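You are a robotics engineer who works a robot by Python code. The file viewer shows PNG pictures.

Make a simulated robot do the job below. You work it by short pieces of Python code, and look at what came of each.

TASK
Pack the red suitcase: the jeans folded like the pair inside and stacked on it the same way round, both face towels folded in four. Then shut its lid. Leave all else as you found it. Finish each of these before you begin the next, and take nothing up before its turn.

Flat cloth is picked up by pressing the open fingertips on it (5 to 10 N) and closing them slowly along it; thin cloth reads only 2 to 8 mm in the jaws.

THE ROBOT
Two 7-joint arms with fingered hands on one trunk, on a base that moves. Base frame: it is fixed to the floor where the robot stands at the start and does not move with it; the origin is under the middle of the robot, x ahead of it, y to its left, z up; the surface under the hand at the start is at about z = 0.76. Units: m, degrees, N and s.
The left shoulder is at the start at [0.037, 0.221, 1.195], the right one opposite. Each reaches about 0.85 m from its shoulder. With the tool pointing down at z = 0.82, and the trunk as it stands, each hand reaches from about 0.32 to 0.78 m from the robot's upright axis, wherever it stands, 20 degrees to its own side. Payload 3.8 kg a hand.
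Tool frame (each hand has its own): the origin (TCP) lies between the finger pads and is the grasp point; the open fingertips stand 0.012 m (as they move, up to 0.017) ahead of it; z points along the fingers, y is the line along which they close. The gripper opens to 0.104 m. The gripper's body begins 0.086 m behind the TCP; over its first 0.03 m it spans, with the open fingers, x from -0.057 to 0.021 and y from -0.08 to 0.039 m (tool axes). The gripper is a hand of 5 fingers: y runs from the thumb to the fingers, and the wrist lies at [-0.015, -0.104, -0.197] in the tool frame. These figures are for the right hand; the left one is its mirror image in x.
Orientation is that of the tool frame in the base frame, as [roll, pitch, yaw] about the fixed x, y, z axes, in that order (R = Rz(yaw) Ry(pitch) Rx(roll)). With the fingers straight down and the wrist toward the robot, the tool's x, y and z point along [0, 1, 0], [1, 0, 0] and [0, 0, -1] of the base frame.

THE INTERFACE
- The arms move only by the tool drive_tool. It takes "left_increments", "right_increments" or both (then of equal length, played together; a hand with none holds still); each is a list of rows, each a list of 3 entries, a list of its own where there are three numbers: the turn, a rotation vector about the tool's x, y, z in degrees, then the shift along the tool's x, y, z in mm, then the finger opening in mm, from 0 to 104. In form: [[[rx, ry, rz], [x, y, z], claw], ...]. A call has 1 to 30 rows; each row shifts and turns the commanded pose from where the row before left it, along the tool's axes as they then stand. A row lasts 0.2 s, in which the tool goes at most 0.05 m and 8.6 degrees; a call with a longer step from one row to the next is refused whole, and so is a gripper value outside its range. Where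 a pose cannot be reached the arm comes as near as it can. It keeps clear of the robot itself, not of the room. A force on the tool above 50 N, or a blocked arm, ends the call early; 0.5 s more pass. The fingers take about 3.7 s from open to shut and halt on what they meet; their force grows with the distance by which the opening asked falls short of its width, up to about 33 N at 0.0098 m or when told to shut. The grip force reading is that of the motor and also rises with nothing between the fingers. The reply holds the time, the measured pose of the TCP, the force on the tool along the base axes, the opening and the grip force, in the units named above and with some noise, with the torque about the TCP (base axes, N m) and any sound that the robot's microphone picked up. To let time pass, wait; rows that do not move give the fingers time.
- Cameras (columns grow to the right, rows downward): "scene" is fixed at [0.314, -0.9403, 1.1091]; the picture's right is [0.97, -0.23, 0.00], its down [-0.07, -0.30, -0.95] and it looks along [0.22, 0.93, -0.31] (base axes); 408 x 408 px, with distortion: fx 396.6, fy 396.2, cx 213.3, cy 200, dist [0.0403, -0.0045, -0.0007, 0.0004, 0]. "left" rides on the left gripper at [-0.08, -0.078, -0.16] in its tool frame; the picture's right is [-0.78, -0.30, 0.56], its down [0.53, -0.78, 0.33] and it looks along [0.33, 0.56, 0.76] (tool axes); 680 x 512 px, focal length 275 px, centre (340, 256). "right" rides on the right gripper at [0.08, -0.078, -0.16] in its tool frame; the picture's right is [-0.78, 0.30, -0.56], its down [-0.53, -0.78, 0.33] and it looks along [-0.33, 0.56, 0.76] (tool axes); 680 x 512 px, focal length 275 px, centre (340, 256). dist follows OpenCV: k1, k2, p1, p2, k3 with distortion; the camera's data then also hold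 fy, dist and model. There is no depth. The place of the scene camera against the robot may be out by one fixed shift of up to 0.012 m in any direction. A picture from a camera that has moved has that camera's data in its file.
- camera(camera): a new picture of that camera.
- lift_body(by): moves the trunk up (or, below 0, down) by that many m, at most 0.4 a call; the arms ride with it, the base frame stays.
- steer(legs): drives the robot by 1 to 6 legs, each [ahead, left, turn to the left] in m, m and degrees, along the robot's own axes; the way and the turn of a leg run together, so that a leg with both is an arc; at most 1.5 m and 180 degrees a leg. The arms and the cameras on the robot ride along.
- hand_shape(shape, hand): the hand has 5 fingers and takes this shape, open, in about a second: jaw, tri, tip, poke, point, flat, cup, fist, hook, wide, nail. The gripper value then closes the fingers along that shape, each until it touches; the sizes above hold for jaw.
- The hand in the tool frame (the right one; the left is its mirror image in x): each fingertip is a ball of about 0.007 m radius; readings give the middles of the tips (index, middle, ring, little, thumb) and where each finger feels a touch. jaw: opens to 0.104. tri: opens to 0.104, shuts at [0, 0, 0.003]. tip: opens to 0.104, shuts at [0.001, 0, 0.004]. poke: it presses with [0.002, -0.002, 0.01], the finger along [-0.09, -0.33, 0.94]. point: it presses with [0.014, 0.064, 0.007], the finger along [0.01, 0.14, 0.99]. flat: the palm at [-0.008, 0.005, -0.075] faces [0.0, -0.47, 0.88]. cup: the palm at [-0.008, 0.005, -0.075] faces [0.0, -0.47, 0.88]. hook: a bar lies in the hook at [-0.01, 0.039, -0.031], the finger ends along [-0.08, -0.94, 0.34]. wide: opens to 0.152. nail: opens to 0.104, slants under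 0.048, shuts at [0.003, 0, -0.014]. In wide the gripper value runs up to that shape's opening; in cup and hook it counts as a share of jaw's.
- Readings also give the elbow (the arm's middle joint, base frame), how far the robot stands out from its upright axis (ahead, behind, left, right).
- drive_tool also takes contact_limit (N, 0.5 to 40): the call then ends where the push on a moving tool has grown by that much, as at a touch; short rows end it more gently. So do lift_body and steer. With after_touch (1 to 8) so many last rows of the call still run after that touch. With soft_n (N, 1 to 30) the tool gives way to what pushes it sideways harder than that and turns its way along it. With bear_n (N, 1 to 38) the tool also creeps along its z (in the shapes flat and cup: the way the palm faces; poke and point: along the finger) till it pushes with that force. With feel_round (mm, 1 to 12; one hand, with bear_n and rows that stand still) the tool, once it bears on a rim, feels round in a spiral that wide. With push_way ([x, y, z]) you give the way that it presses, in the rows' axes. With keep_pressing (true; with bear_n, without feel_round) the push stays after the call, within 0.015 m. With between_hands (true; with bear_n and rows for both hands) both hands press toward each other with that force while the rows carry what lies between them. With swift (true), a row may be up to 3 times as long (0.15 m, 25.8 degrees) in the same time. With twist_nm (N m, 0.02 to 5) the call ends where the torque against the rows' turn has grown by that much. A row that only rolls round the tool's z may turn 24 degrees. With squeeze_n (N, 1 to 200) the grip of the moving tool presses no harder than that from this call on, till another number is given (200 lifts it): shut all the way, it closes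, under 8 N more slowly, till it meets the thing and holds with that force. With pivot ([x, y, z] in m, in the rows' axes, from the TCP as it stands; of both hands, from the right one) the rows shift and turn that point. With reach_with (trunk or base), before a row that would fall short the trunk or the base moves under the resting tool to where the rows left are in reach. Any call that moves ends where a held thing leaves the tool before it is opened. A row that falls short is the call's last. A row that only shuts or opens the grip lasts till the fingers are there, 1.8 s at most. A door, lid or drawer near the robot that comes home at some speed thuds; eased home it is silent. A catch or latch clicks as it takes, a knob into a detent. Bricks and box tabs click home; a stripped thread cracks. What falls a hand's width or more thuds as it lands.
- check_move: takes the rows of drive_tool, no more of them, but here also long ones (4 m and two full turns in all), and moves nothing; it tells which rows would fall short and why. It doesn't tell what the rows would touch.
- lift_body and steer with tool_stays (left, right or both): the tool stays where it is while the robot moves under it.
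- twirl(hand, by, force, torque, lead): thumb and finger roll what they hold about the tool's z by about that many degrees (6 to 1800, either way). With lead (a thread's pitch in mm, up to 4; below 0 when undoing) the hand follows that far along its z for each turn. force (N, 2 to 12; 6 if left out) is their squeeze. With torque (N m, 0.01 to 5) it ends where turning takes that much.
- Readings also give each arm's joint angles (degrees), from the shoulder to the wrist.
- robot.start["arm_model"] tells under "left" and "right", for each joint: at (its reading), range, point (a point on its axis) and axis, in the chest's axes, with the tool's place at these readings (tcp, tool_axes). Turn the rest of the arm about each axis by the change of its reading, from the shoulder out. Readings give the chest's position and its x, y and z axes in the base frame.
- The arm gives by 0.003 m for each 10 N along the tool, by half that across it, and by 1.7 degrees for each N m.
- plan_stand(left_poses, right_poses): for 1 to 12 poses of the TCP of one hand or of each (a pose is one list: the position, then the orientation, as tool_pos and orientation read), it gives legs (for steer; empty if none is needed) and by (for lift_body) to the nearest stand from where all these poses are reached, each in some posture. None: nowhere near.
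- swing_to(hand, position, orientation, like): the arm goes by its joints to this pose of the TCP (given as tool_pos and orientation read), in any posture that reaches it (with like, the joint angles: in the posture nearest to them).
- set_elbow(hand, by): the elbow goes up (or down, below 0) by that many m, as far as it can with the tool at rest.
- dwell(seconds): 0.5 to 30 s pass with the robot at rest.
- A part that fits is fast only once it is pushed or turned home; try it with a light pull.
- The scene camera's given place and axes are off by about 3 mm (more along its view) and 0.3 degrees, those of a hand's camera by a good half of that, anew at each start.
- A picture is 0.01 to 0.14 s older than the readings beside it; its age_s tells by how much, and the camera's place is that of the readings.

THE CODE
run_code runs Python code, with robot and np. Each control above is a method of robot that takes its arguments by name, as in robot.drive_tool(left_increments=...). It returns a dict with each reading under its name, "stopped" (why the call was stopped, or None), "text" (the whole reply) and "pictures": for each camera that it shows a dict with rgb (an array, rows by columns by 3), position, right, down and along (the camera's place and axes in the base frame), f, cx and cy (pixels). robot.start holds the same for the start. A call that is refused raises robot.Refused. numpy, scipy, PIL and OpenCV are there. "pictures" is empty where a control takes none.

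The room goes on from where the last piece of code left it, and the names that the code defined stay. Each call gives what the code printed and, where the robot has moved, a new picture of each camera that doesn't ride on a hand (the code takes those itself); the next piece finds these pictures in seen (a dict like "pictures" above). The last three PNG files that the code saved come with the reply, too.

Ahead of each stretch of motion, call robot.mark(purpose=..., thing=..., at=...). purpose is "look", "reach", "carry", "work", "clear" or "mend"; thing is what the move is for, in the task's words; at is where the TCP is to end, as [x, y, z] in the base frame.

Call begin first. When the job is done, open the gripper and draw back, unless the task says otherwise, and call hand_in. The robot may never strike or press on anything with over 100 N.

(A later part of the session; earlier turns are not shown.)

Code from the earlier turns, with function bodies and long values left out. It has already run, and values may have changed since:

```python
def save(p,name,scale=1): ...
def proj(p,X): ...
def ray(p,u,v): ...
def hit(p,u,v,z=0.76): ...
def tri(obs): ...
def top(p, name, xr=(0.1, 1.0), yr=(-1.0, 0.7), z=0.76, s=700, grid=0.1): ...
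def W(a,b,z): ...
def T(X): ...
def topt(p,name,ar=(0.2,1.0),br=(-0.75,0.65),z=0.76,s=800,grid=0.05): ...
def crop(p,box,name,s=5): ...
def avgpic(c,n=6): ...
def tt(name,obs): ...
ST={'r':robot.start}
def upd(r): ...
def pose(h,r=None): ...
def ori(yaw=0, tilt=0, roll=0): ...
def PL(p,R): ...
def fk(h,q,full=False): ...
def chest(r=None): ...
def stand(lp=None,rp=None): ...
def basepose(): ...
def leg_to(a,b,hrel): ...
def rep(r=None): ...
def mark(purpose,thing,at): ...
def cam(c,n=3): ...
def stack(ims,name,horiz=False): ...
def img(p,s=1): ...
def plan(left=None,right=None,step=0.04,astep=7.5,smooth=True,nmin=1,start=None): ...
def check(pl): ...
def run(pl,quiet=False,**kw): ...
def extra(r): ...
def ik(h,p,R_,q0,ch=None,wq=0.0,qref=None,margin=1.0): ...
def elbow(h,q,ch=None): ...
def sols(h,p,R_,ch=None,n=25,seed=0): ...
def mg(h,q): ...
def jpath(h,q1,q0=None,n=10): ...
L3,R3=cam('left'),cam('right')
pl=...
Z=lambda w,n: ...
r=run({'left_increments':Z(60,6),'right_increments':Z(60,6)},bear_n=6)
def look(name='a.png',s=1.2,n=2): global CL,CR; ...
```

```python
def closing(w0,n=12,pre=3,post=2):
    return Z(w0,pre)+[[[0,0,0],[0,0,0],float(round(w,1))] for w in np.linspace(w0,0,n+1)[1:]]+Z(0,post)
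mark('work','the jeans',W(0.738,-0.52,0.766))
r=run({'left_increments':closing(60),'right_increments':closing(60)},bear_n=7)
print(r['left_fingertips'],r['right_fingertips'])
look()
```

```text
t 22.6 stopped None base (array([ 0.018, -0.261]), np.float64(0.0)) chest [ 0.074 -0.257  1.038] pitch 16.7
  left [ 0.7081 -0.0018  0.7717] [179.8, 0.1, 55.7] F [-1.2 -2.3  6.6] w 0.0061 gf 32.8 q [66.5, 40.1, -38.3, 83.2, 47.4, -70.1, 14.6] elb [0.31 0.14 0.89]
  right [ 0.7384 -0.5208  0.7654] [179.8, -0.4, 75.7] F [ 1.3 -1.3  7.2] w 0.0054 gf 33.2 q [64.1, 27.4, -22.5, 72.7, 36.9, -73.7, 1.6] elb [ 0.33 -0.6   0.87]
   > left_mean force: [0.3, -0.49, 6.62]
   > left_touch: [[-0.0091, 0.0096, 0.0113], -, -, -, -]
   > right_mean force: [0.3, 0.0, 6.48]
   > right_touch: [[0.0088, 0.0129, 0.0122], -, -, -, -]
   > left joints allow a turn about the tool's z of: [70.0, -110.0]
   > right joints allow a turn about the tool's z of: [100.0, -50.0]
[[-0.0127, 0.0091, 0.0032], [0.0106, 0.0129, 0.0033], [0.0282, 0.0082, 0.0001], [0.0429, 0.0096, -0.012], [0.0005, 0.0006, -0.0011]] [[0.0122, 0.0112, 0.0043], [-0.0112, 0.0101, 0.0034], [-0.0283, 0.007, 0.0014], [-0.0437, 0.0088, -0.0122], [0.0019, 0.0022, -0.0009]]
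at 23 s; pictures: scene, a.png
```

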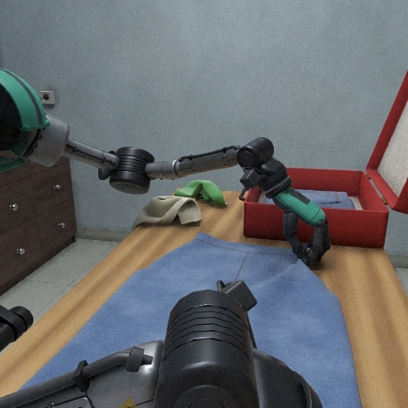

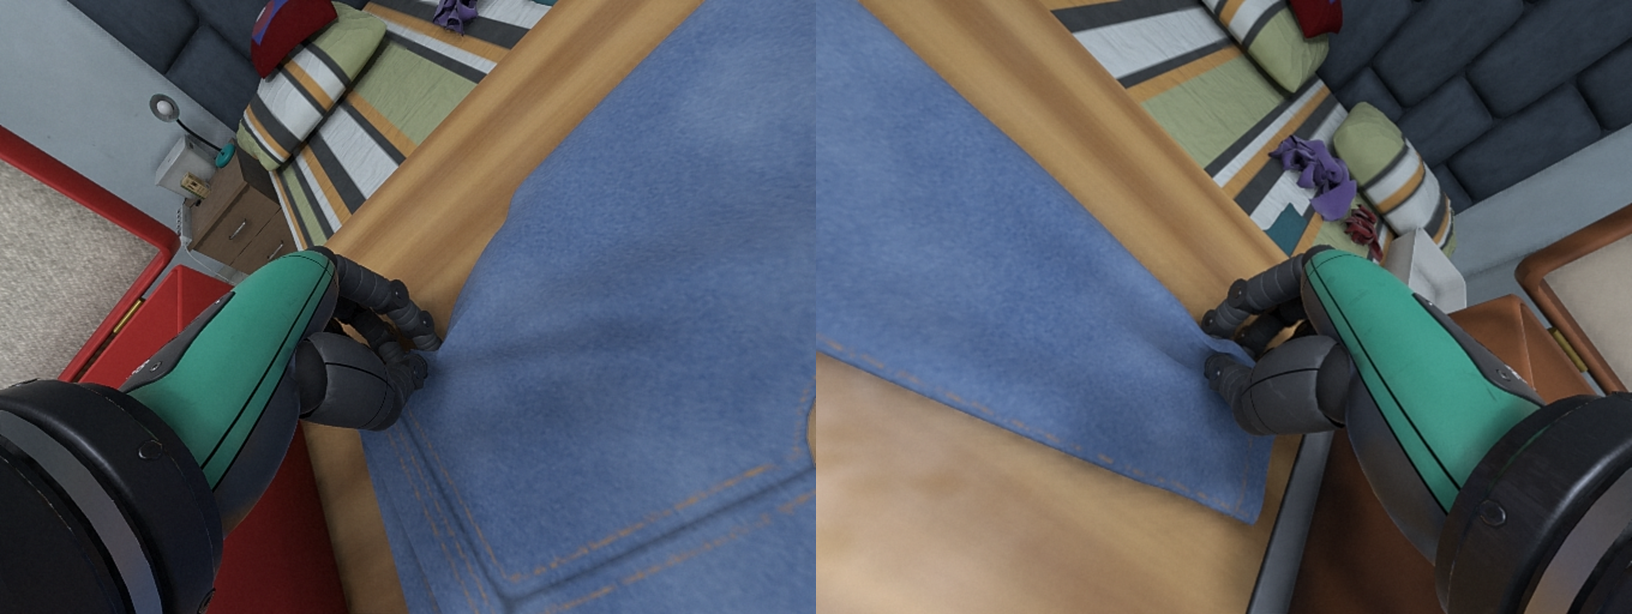

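```python
CS=cam('scene',3);CL,CR=cam('left',3),cam('right',3)
rep()
stack([topt(CL,None,ar=(0.45,0.9),br=(-0.6,0.2),z=0.762,s=1200),topt(CR,None,ar=(0.45,0.9),br=(-0.7,0.1),z=0.76,s=1200),topt(CS,None,ar=(0.3,0.9),br=(-0.6,0.2),z=0.76,s=1200)],'b.png')
```

```text
t 22.6 stopped None base (array([ 0.018, -0.261]), np.float64(0.0)) chest [ 0.074 -0.257  1.038] pitch 16.7
  left [ 0.7081 -0.0018  0.7717] [179.8, 0.1, 55.7] F [-1.2 -2.3  6.6] w 0.0061 gf 32.8 q [66.5, 40.1, -38.3, 83.2, 47.4, -70.1, 14.6] elb [0.31 0.14 0.89]
  right [ 0.7384 -0.5208  0.7654] [179.8, -0.4, 75.7] F [ 1.3 -1.3  7.2] w 0.0054 gf 33.2 q [64.1, 27.4, -22.5, 72.7, 36.9, -73.7, 1.6] elb [ 0.33 -0.6   0.87]
at 23 s; pictures: b.png
```

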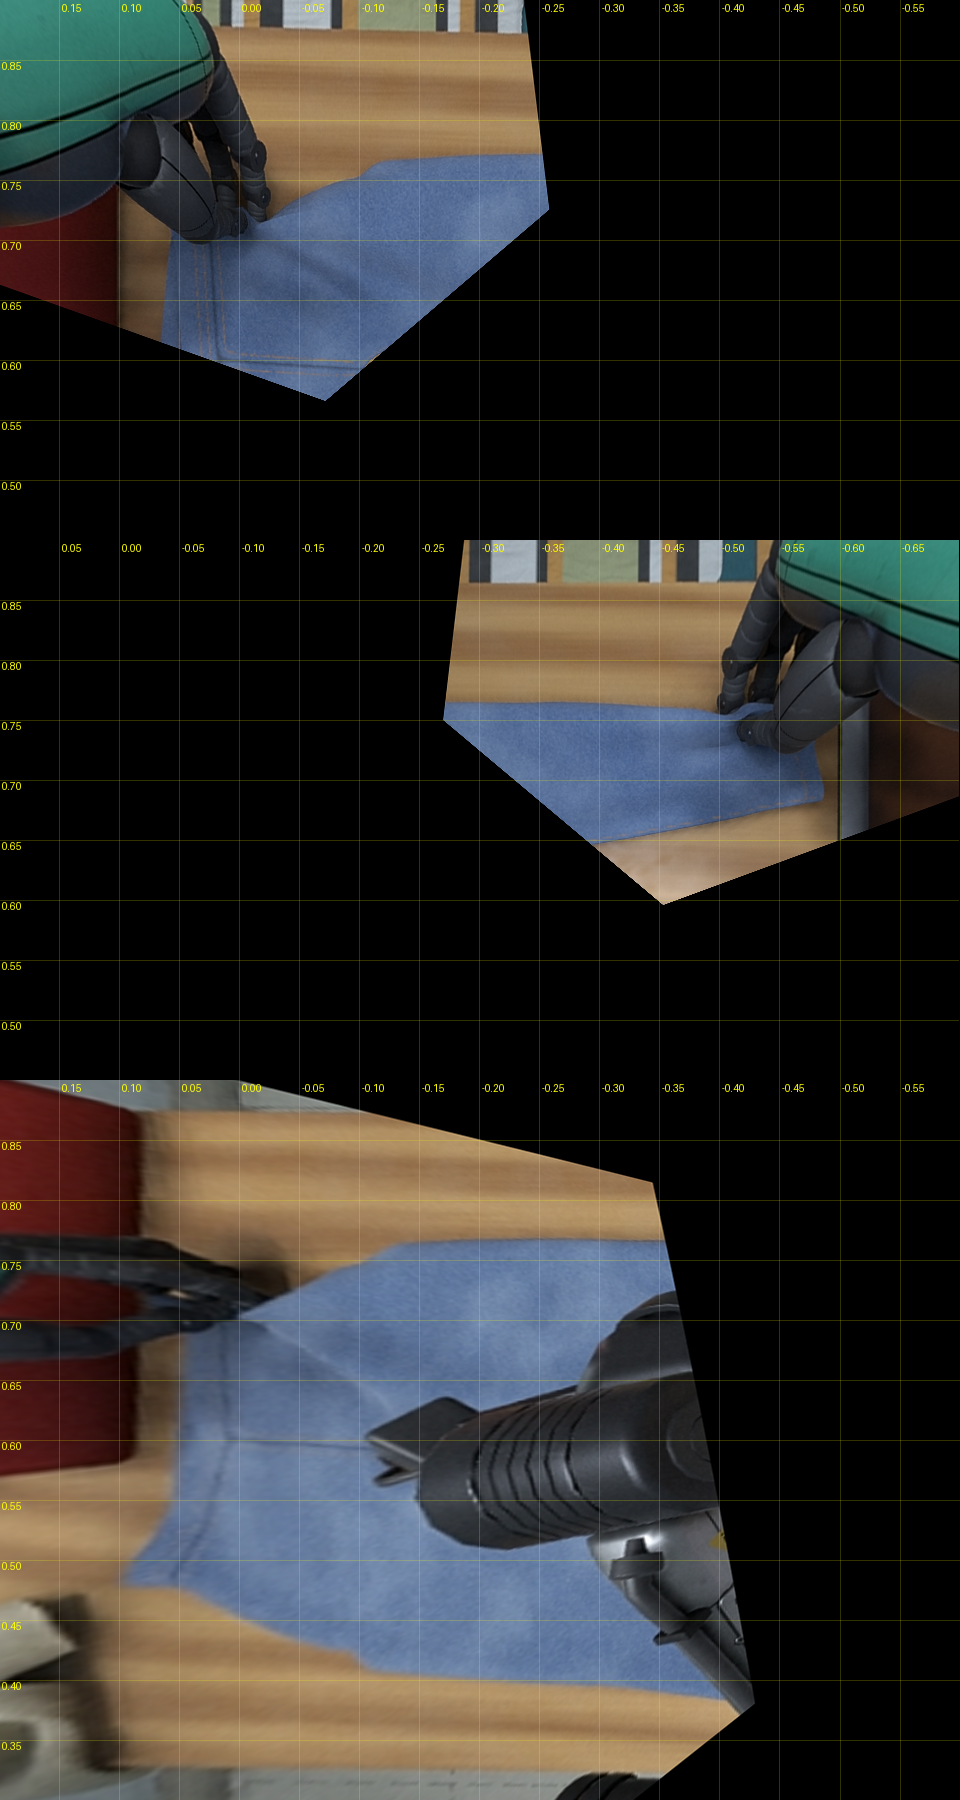

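```python
mark('work','the jeans',W(0.425,-0.503,0.785))
pl=plan(left=[(W(0.700,0.0,0.80),ori(-10,2),0),(W(0.662,0.003,0.848),ori(-8,10),0)],right=[(W(0.725,-0.519,0.81),ori(10,2),0),(W(0.655,-0.515,0.875),ori(8,10),0)],step=[0.015,0.022])
check(pl)
r=run(pl);look()
```

```text
rows 9 every row is in reach
left fingertips at the last pose, as now bent (base frame): [[0.605, -0.286, 0.842], [0.623, -0.267, 0.843], [0.626, -0.25, 0.845], [0.634, -0.238, 0.857], [0.606, -0.271, 0.845]]
right fingertips at the last pose, as now bent (base frame): [[0.399, -0.73, 0.868], [0.391, -0.752, 0.868], [0.382, -0.767, 0.871], [0.378, -0.782, 0.884], [0.386, -0.737, 0.872]]
t 25.4 stopped None base (array([ 0.017, -0.261]), np.float64(0.1)) chest [ 0.075 -0.256  1.038] pitch 16.9
  left [0.6625 0.0043 0.8436] [170.3, -0.2, 57.5] F [-0.  -0.7 -0.8] w 0.005 gf 32.6 q [59.2, 51.7, -30.5, 105.5, 46.8, -70.9, 25.0] elb [0.26 0.18 0.9 ]
  right [ 0.6556 -0.5135  0.8708] [170.5, 0.1, 73.5] F [-0.1  0.8 -0.6] w 0.0032 gf 33.3 q [53.2, 37.1, -13.1, 107.4, 38.0, -85.1, 14.8] elb [ 0.28 -0.65  0.85]
   > left joints allow a turn about the tool's z of: [140.0, -160.0]
   > right joints allow a turn about the tool's z of: [60.0, -170.0]
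at 26 s; pictures: scene, a.png
```

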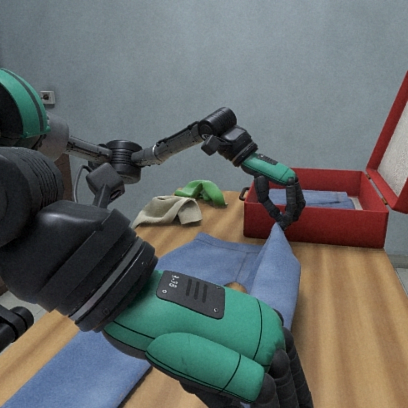

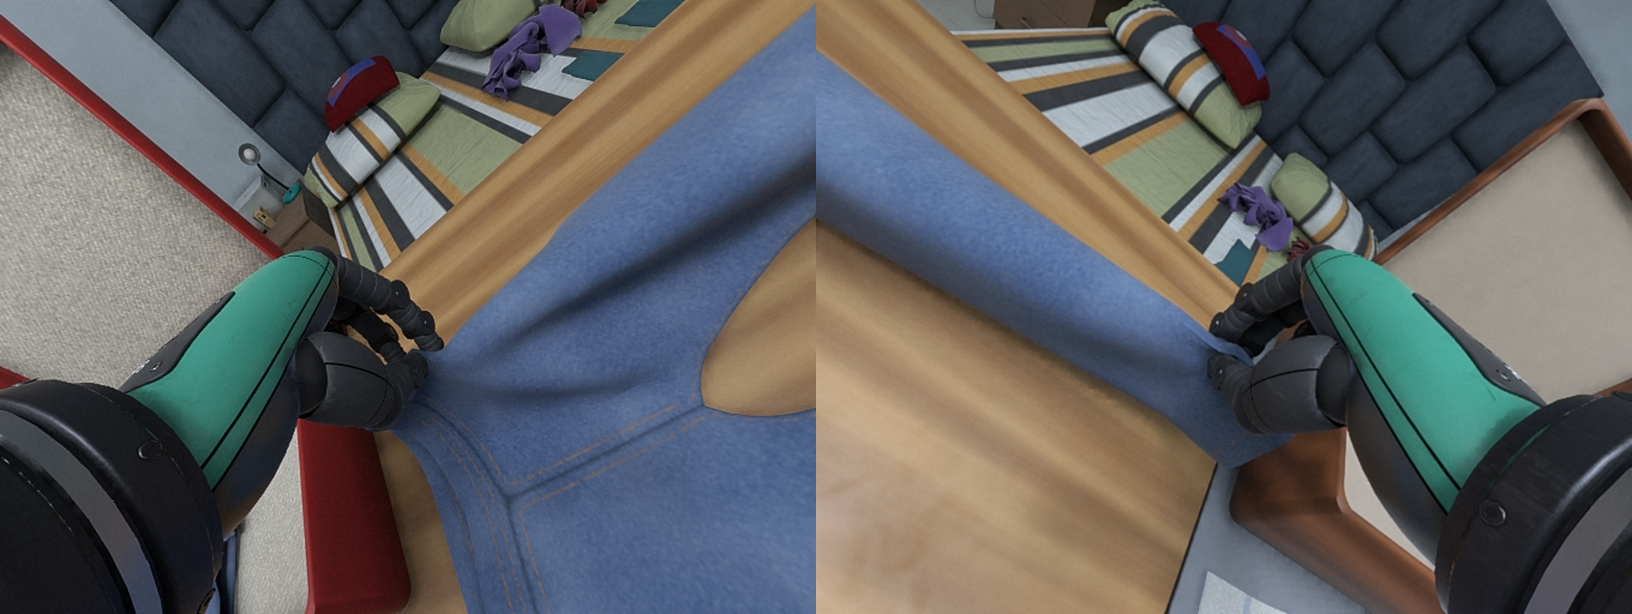

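```python
r=upd(robot.steer(legs=[[-0.12,0,0]]));rep();extra(r);look()
def scene(name='s.png',box=(60,130,408,408),s=3):
    global CS
    CS=cam('scene',2);return crop(CS,box,name,s)
scene()
```

```text
t 27.8 stopped None base (array([-0.099, -0.259]), np.float64(0.4)) chest [-0.044 -0.257  1.038] pitch 16.9
  left [0.5429 0.0045 0.8427] [170.4, -0.2, 57.5] F [-0.1 -0.7 -0.4] w 0.005 gf 33.1 q [59.2, 51.6, -30.6, 105.4, 46.8, -70.9, 24.9] elb [0.14 0.18 0.9 ]
  right [ 0.5363 -0.5131  0.8699] [170.6, 0.2, 73.7] F [-0.1  0.9 -0.9] w 0.0032 gf 33.1 q [53.2, 37.1, -13.1, 107.4, 38.0, -85.0, 14.7] elb [ 0.16 -0.65  0.85]
at 29 s; pictures: scene, a.png, s.png
```

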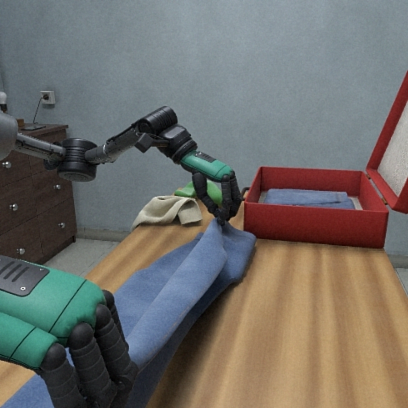

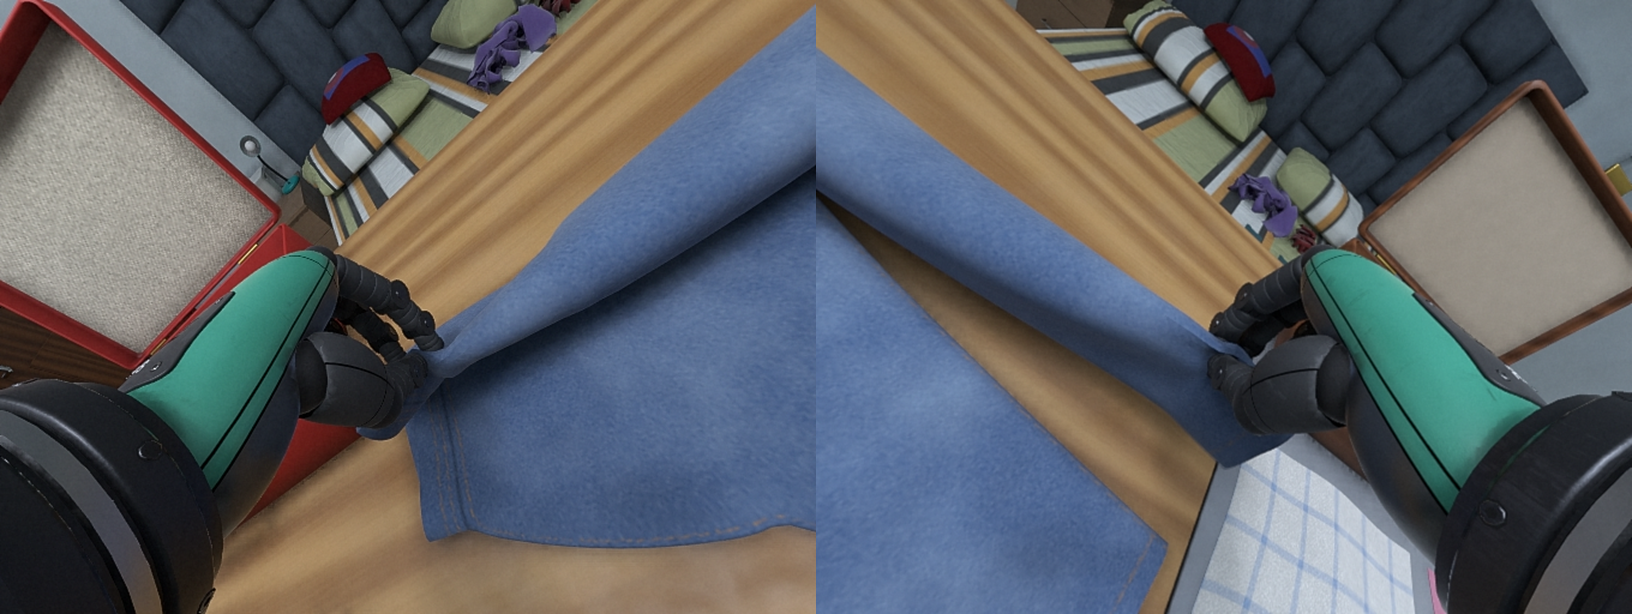

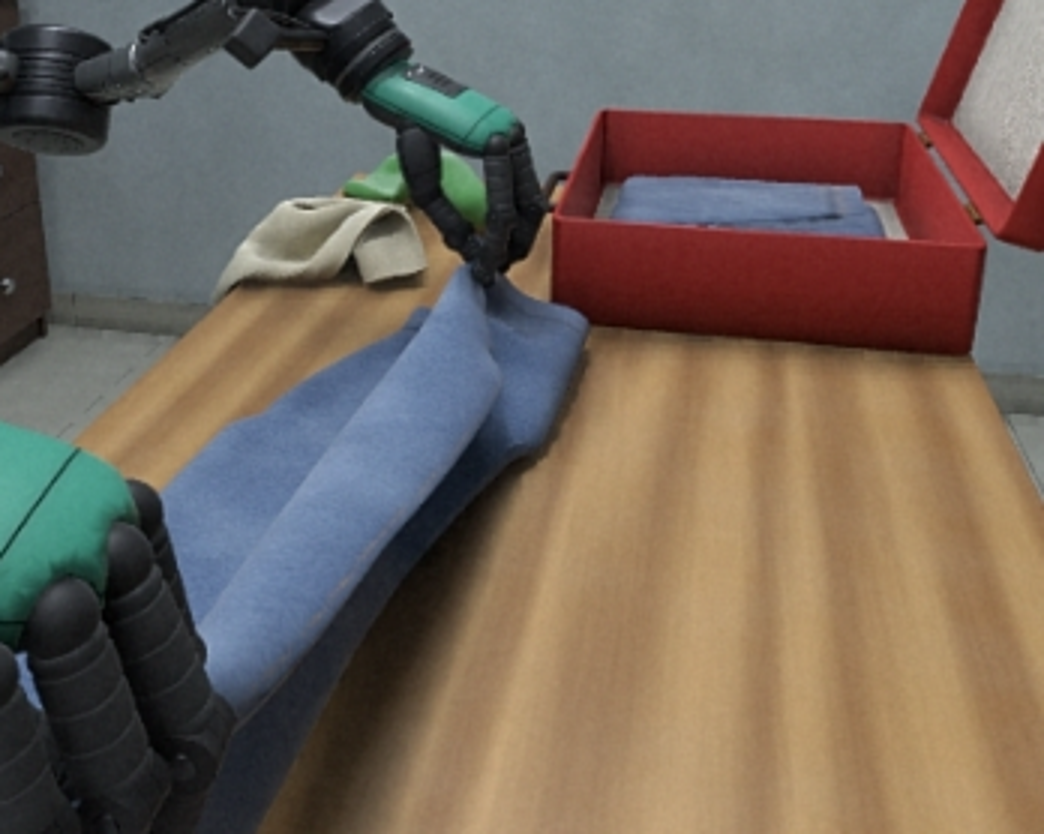

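```python
stack([topt(CL,None,ar=(0.3,0.7),br=(-0.5,0.2),z=0.762,s=1400),topt(CR,None,ar=(0.3,0.7),br=(-0.7,0.0),z=0.759,s=1400)],'b.png')
```

```text
at 29 s; pictures: b.png
```

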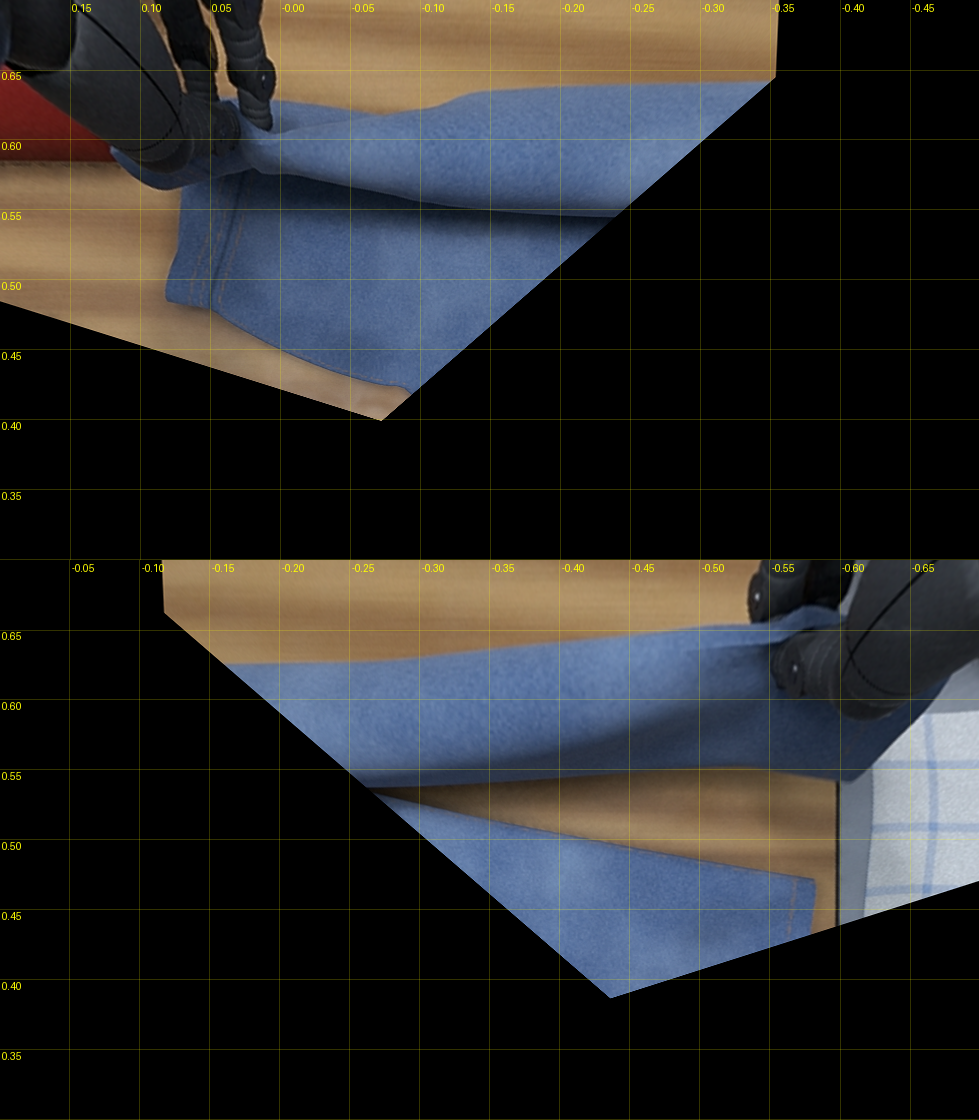

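```python
pl=plan(left=[(W(0.515,0.008,0.83),ori(-6,42),0)],right=[(W(0.472,-0.509,0.848),ori(6,42),0)],step=0.02,astep=6)
check(pl)
pl2=plan(left=[(W(0.515,0.008,0.83),ori(-6,42),0),(W(0.493,0.011,0.79),ori(-5,42),0)],right=[(W(0.472,-0.509,0.848),ori(6,42),0),(W(0.415,-0.505,0.787),ori(3,42),0)],step=0.02,astep=6)
check(pl2)
```

```text
rows 6 every row is in reach
left fingertips at the last pose, as now bent (base frame): [[0.472, -0.221, 0.834], [0.488, -0.202, 0.837], [0.49, -0.184, 0.835], [0.491, -0.168, 0.845], [0.472, -0.206, 0.833]]
right fingertips at the last pose, as now bent (base frame): [[0.233, -0.655, 0.854], [0.225, -0.673, 0.853], [0.212, -0.686, 0.852], [0.201, -0.699, 0.862], [0.22, -0.658, 0.851]]
rows 11 every row is in reach
left fingertips at the last pose, as now bent (base frame): [[0.453, -0.209, 0.794], [0.469, -0.19, 0.796], [0.47, -0.172, 0.795], [0.472, -0.156, 0.805], [0.453, -0.195, 0.793]]
right fingertips at the last pose, as now bent (base frame): [[0.183, -0.628, 0.793], [0.174, -0.645, 0.792], [0.161, -0.659, 0.791], [0.149, -0.67, 0.801], [0.169, -0.631, 0.79]]
at 29 s; pictures: scene
```

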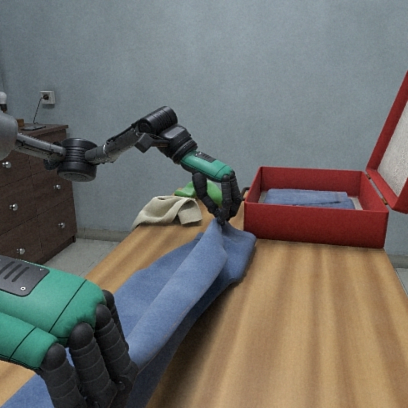

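```python
r=run(pl);look();scene()
```

```text
t 30.4 stopped None base (array([-0.099, -0.259]), np.float64(0.4)) chest [-0.045 -0.257  1.038] pitch 16.9
  left [0.5145 0.0072 0.8308] [138.0, -0.1, 59.4] F [-0.2 -2.6 -0.3] w 0.0046 gf 33.1 q [17.8, 56.2, -10.7, 123.7, 4.8, -35.2, 51.7] elb [0.02 0.2  0.86]
  right [ 0.4713 -0.5083  0.8485] [138.0, -0.1, 71.6] F [-0.5  3.  -1.2] w 0.003 gf 32.8 q [7.3, 32.6, 5.8, 134.5, 16.8, -43.8, 19.6] elb [-0.02 -0.64  0.78]
   > left joints allow a turn about the tool's z of: [30.0, -150.0]
   > right joints allow a turn about the tool's z of: [60.0, -310.0]
at 31 s; pictures: scene, a.png, s.png
```

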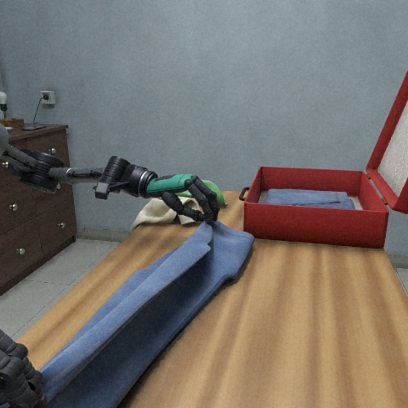

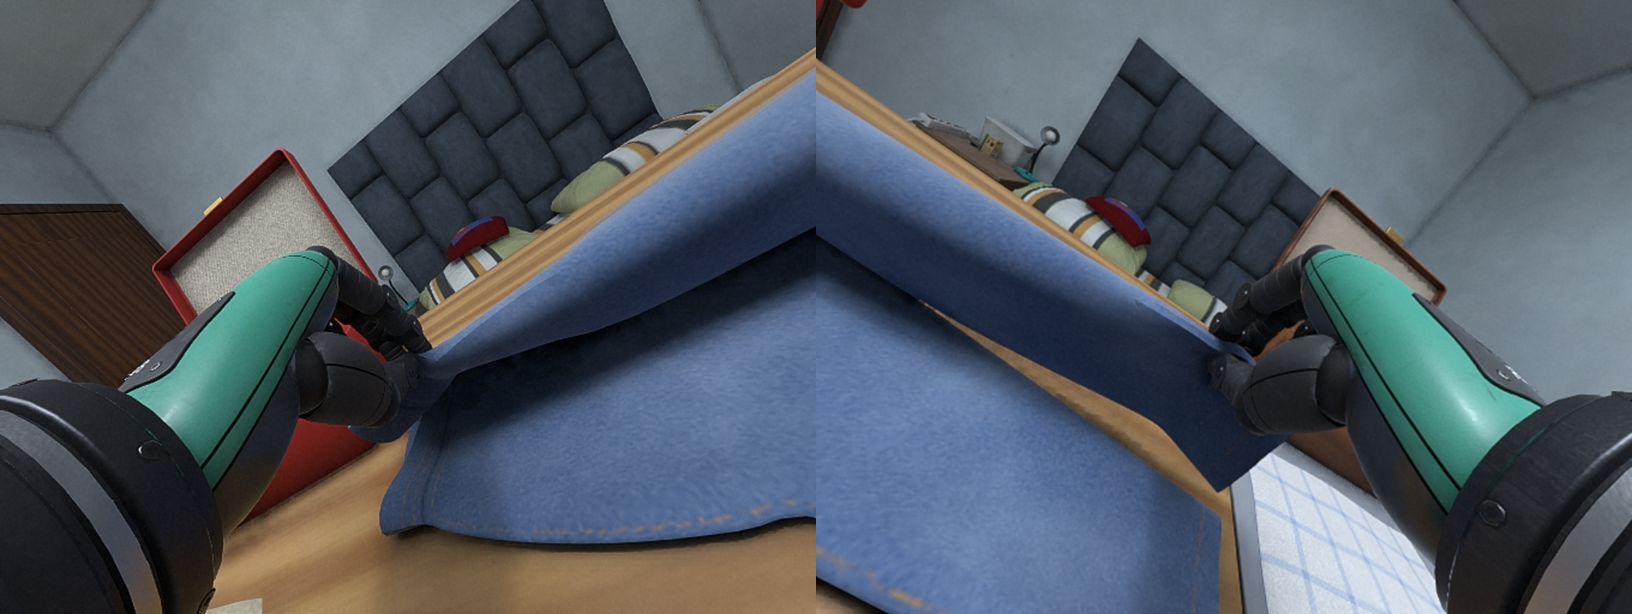

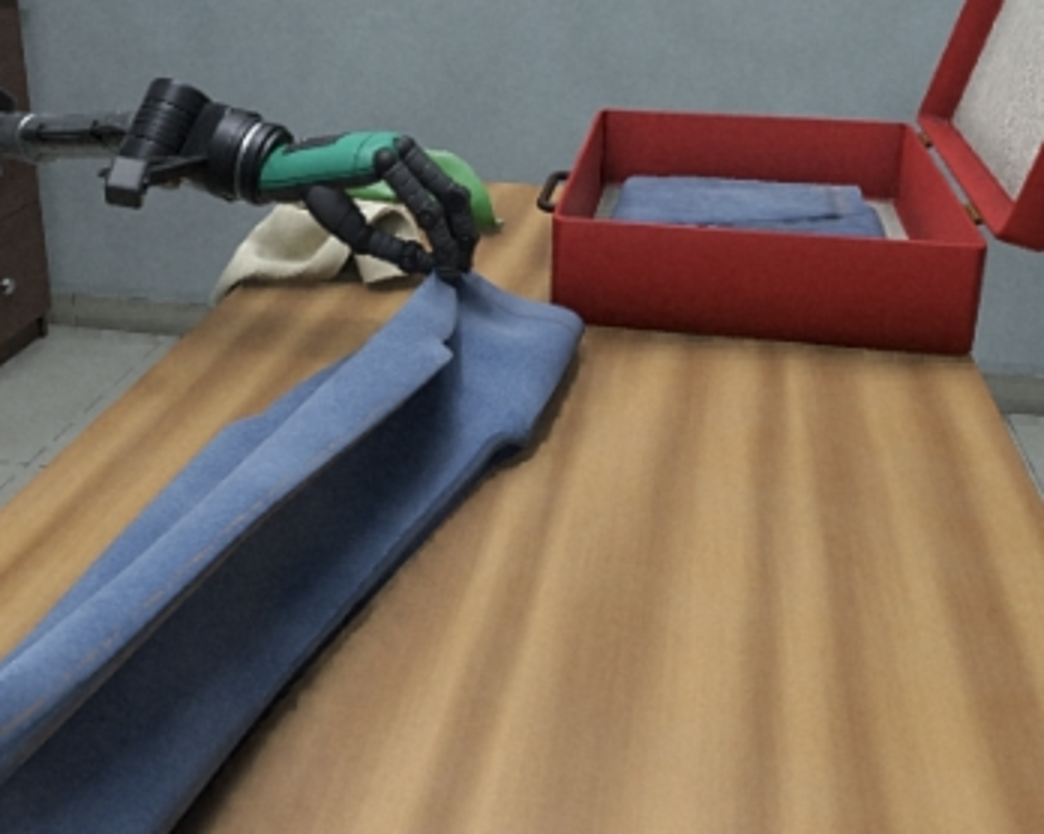

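```python
pl=plan(left=[(W(0.491,0.011,0.792),ori(-5,44),0)],right=[(W(0.435,-0.506,0.82),ori(4,44),0)],step=0.02)
pl=plan(left=[(W(0.500,0.010,0.812),ori(-5,44),0),(W(0.490,0.011,0.792),None,0)],right=[(W(0.436,-0.506,0.82),ori(4,44),0),(W(0.412,-0.504,0.787),None,0)],step=0.018)
check(pl);r=run(pl);look();scene()
```

```text
rows 6 every row is in reach
left fingertips at the last pose, as now bent (base frame): [[0.457, -0.202, 0.796], [0.469, -0.189, 0.799], [0.468, -0.17, 0.796], [0.47, -0.154, 0.806], [0.454, -0.19, 0.795]]
right fingertips at the last pose, as now bent (base frame): [[0.18, -0.627, 0.792], [0.172, -0.644, 0.791], [0.158, -0.657, 0.79], [0.147, -0.669, 0.801], [0.167, -0.63, 0.791]]
t 32.8 stopped None base (array([-0.099, -0.259]), np.float64(0.4)) chest [-0.045 -0.257  1.038] pitch 16.9
  left [0.49   0.0107 0.792 ] [135.8, 0.2, 60.5] F [-0.7 -4.5 -0.1] w 0.0046 gf 33.3 q [5.7, 49.5, -5.4, 124.9, -7.9, -29.7, 55.2] elb [-0.02  0.18  0.83]
  right [ 0.4118 -0.5038  0.7874] [135.6, 0.1, 69.5] F [ 0.1  4.7 -0.8] w 0.0029 gf 33.1 q [-13.1, 22.4, 7.6, 139.2, 5.5, -28.2, 18.1] elb [-0.11 -0.59  0.78]
   > left joints allow a turn about the tool's z of: [40.0, -100.0]
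   > right joints allow a turn about the tool's z of: [20.0, -50.0]
at 33 s; pictures: scene, a.png, s.png
```

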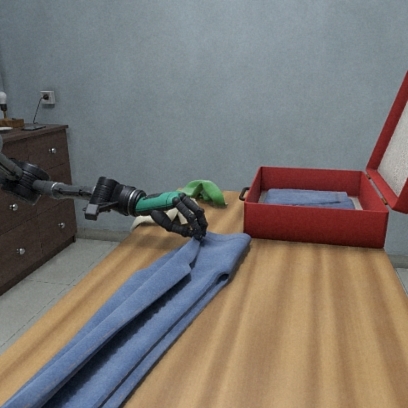

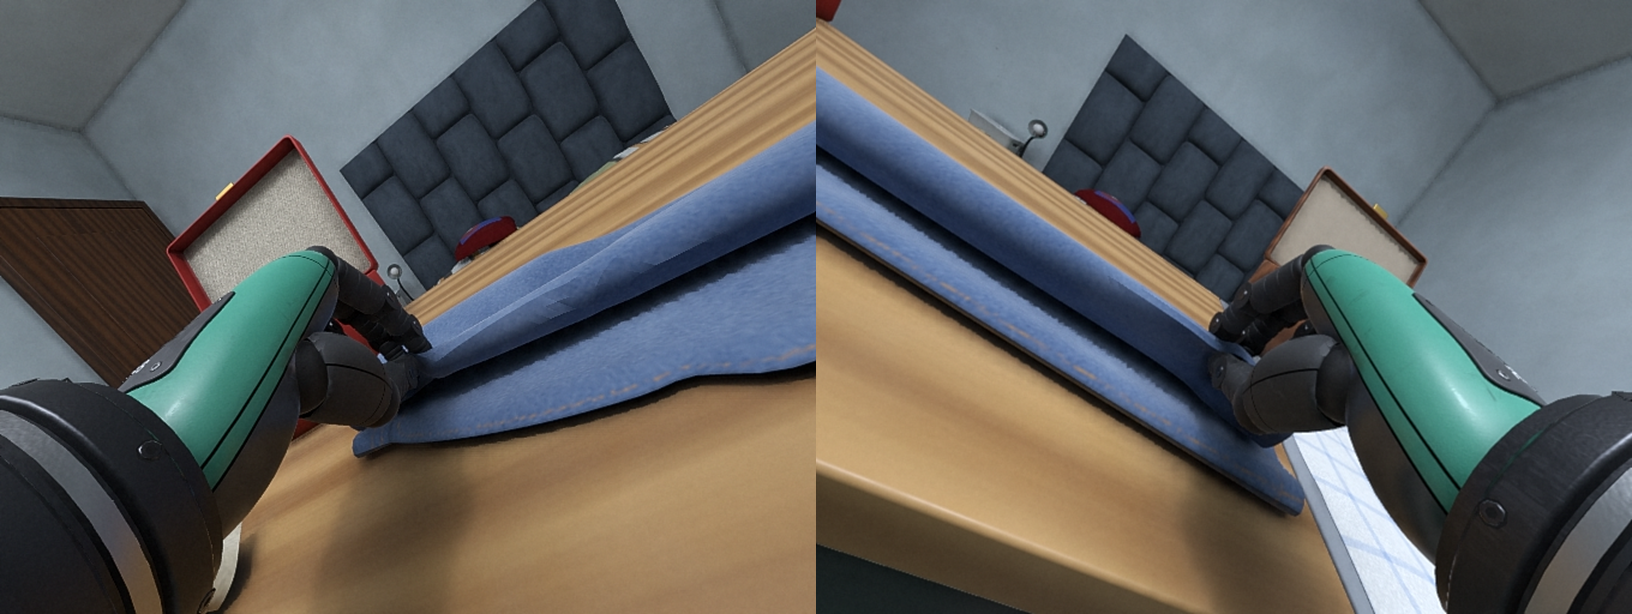

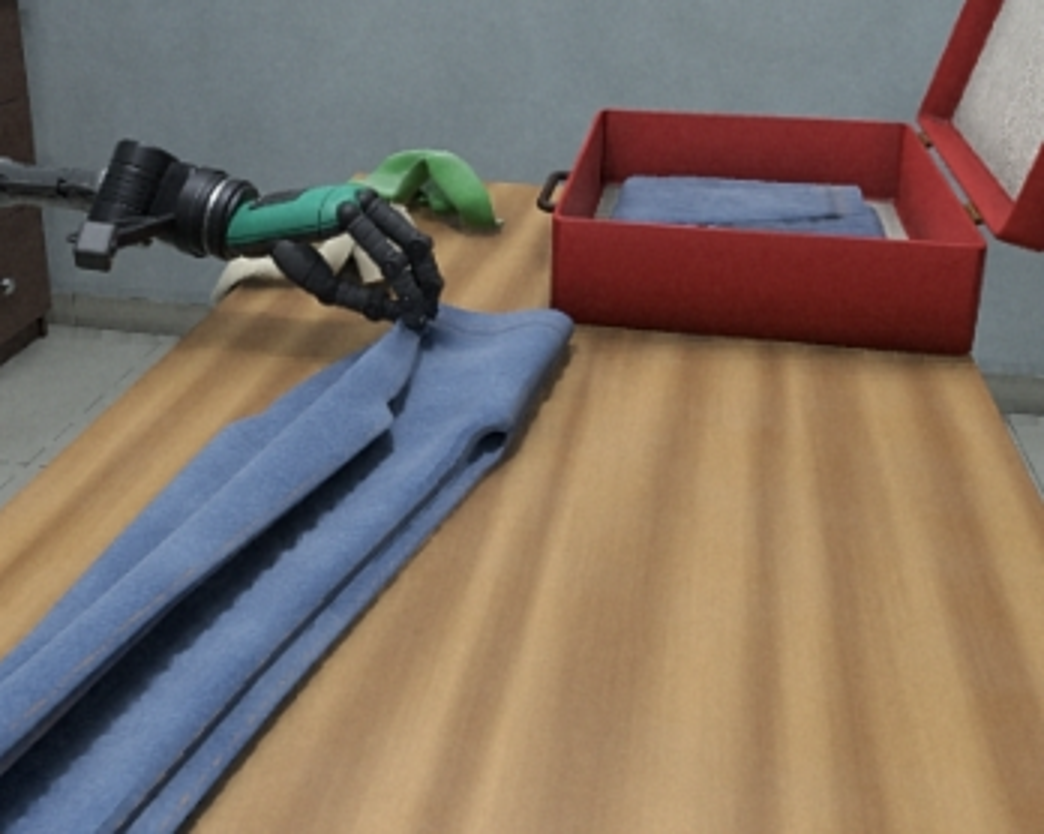

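```python
mark('clear','the jeans',W(0.35,-0.504,0.81))
pl=plan(left=[(W(0.488,0.008,0.792),ori(-5,44),18),(W(0.478,0.008,0.792),ori(-5,42),36),(W(0.42,0.008,0.80),ori(-5,32),50)],right=[(W(0.411,-0.501,0.788),ori(4,44),18),(W(0.402,-0.501,0.789),ori(4,39),36),(W(0.35,-0.501,0.80),ori(4,22),50)],step=0.016,nmin=3)
check(pl);r=run(pl);look();scene()
```

```text
rows 10 right hand would fall short: row 8, 9, 10 (row 8: joint 4 at its end (1 is at the shoulder); short by 0.013 m and 4.0 degrees; the last pose is in reach with the trunk moved by 0.05 m; with reach_with the robot looks for a place from which the rows are in reach)
left fingertips at the last pose, as now bent (base frame): [[0.392, -0.176, 0.802], [0.405, -0.163, 0.804], [0.404, -0.144, 0.803], [0.407, -0.129, 0.814], [0.39, -0.163, 0.802]]
right fingertips at the last pose, as now bent (base frame): [[0.126, -0.599, 0.8], [0.118, -0.616, 0.799], [0.104, -0.629, 0.801], [0.097, -0.643, 0.814], [0.114, -0.602, 0.803]]
t 35.0 stopped None base (array([-0.099, -0.259]), np.float64(0.4)) chest [-0.045 -0.257  1.038] pitch 16.9
  left [0.4564 0.0089 0.7941] [143.2, -0.2, 60.8] F [ 0.1 -0.  -0.1] w 0.04 gf 0.2 q [0.6, 57.6, -1.7, 132.2, 1.3, -38.3, 55.0] elb [-0.02  0.21  0.87]
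  right [ 0.3959 -0.5024  0.7888] [145.5, -0.1, 69.3] F [-0.5 -0.1 -0.5] w 0.0421 gf 0.1 q [-10.9, 26.8, 8.7, 143.9, 10.7, -44.6, 19.2] elb [-0.1  -0.61  0.78]
   > right hand out of reach, approached as far as the arm can: row 8 (row 8: joint 4 at its end (1 is at the shoulder); short by 0.013 m and 4.0 degrees)
   > left joints allow a turn about the tool's z of: [310.0, -130.0]
   > right joints allow a turn about the tool's z of: [0.0, -50.0]
at 35 s; pictures: scene, a.png, s.png
```

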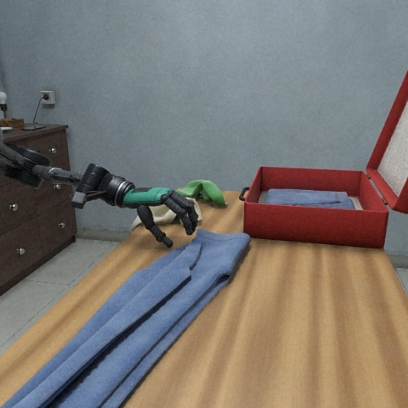

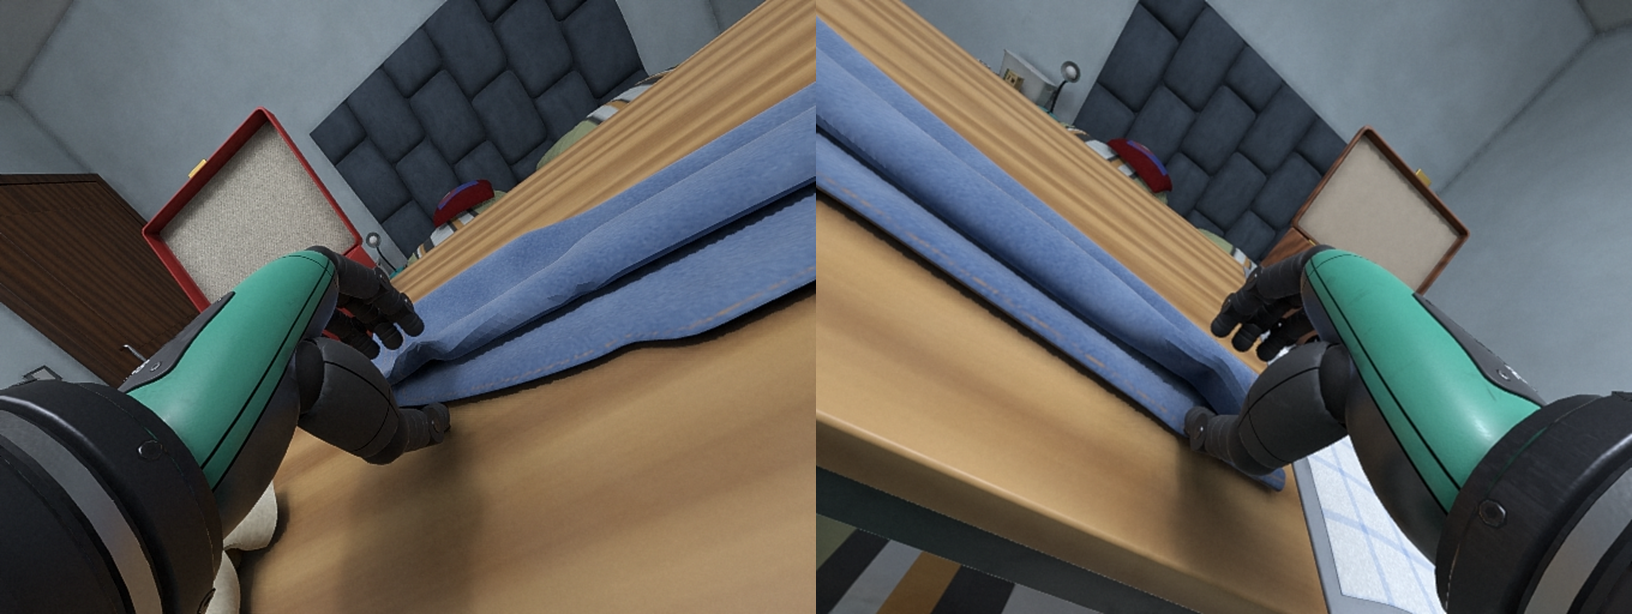

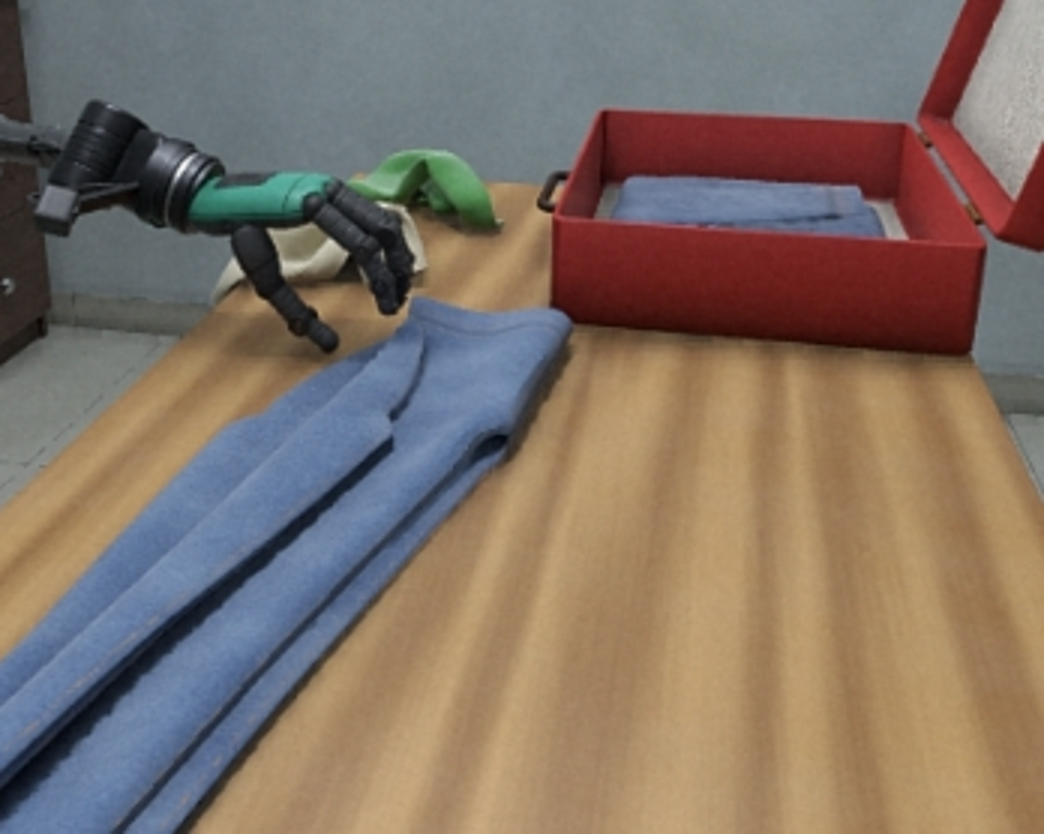

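```python
def go(pl,**kw):
    r=robot.check_move(**pl) if len(next(iter(pl.values())))<=30 else check(pl)
    if 'every row is in reach' not in r['text']:
        print('NOT RUN:',r['text'].split('\n')[0]);return None
    return run(pl,**kw)
mark('mend','the jeans',W(0.48,-0.36,0.9))
r=upd(robot.lift_body(by=0.12));rep();extra(r)
CH30=chest()
pl=plan(left=[(W(0.50,-0.12,0.91),ori(-8,-12),104)],right=[(W(0.47,-0.39,0.91),ori(0,-12),104)],step=0.03,astep=7)
go(pl);look();scene()
```

```text
t 37.0 stopped None base (array([-0.099, -0.259]), np.float64(0.4)) chest [-0.093 -0.257  1.169] pitch 7.1
  left [0.4573 0.0093 0.9124] [143.3, -0.1, 60.7] F [-0.2  0.   0.1] w 0.0402 gf 0.0 q [2.2, 40.1, -4.5, 121.3, 10.8, -37.5, 30.4] elb [-0.05  0.15  0.94]
  right [ 0.3969 -0.5021  0.9079] [145.7, 0.0, 69.2] F [-0.5 -0.1 -0.4] w 0.0424 gf 0.0 q [-10.0, 23.8, 4.0, 133.7, 11.0, -44.4, 14.8] elb [-0.1 -0.6  0.9]
t 39.4 stopped None base (array([-0.099, -0.259]), np.float64(0.4)) chest [-0.093 -0.257  1.168] pitch 7.1
  left [ 0.4999 -0.12    0.9116] [-167.9, 0.0, 57.4] F [ 0.   0.  -0.3] w 0.0961 gf 0.0 q [56.0, 19.0, -32.4, 84.0, 31.3, -93.8, 20.8] elb [0.17 0.05 1.  ]
  right [ 0.4691 -0.39    0.9107] [-168.2, -0.3, 65.5] F [ 0.3  0.1 -0.1] w 0.0988 gf 0.1 q [46.4, 12.4, -22.5, 94.1, 17.1, -102.2, 23.7] elb [ 0.15 -0.53  0.96]
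   > left joints allow a turn about the tool's z of: [80.0, -60.0]
   > right joints allow a turn about the tool's z of: [70.0, -110.0]
at 41 s; pictures: scene, a.png, s.png
```

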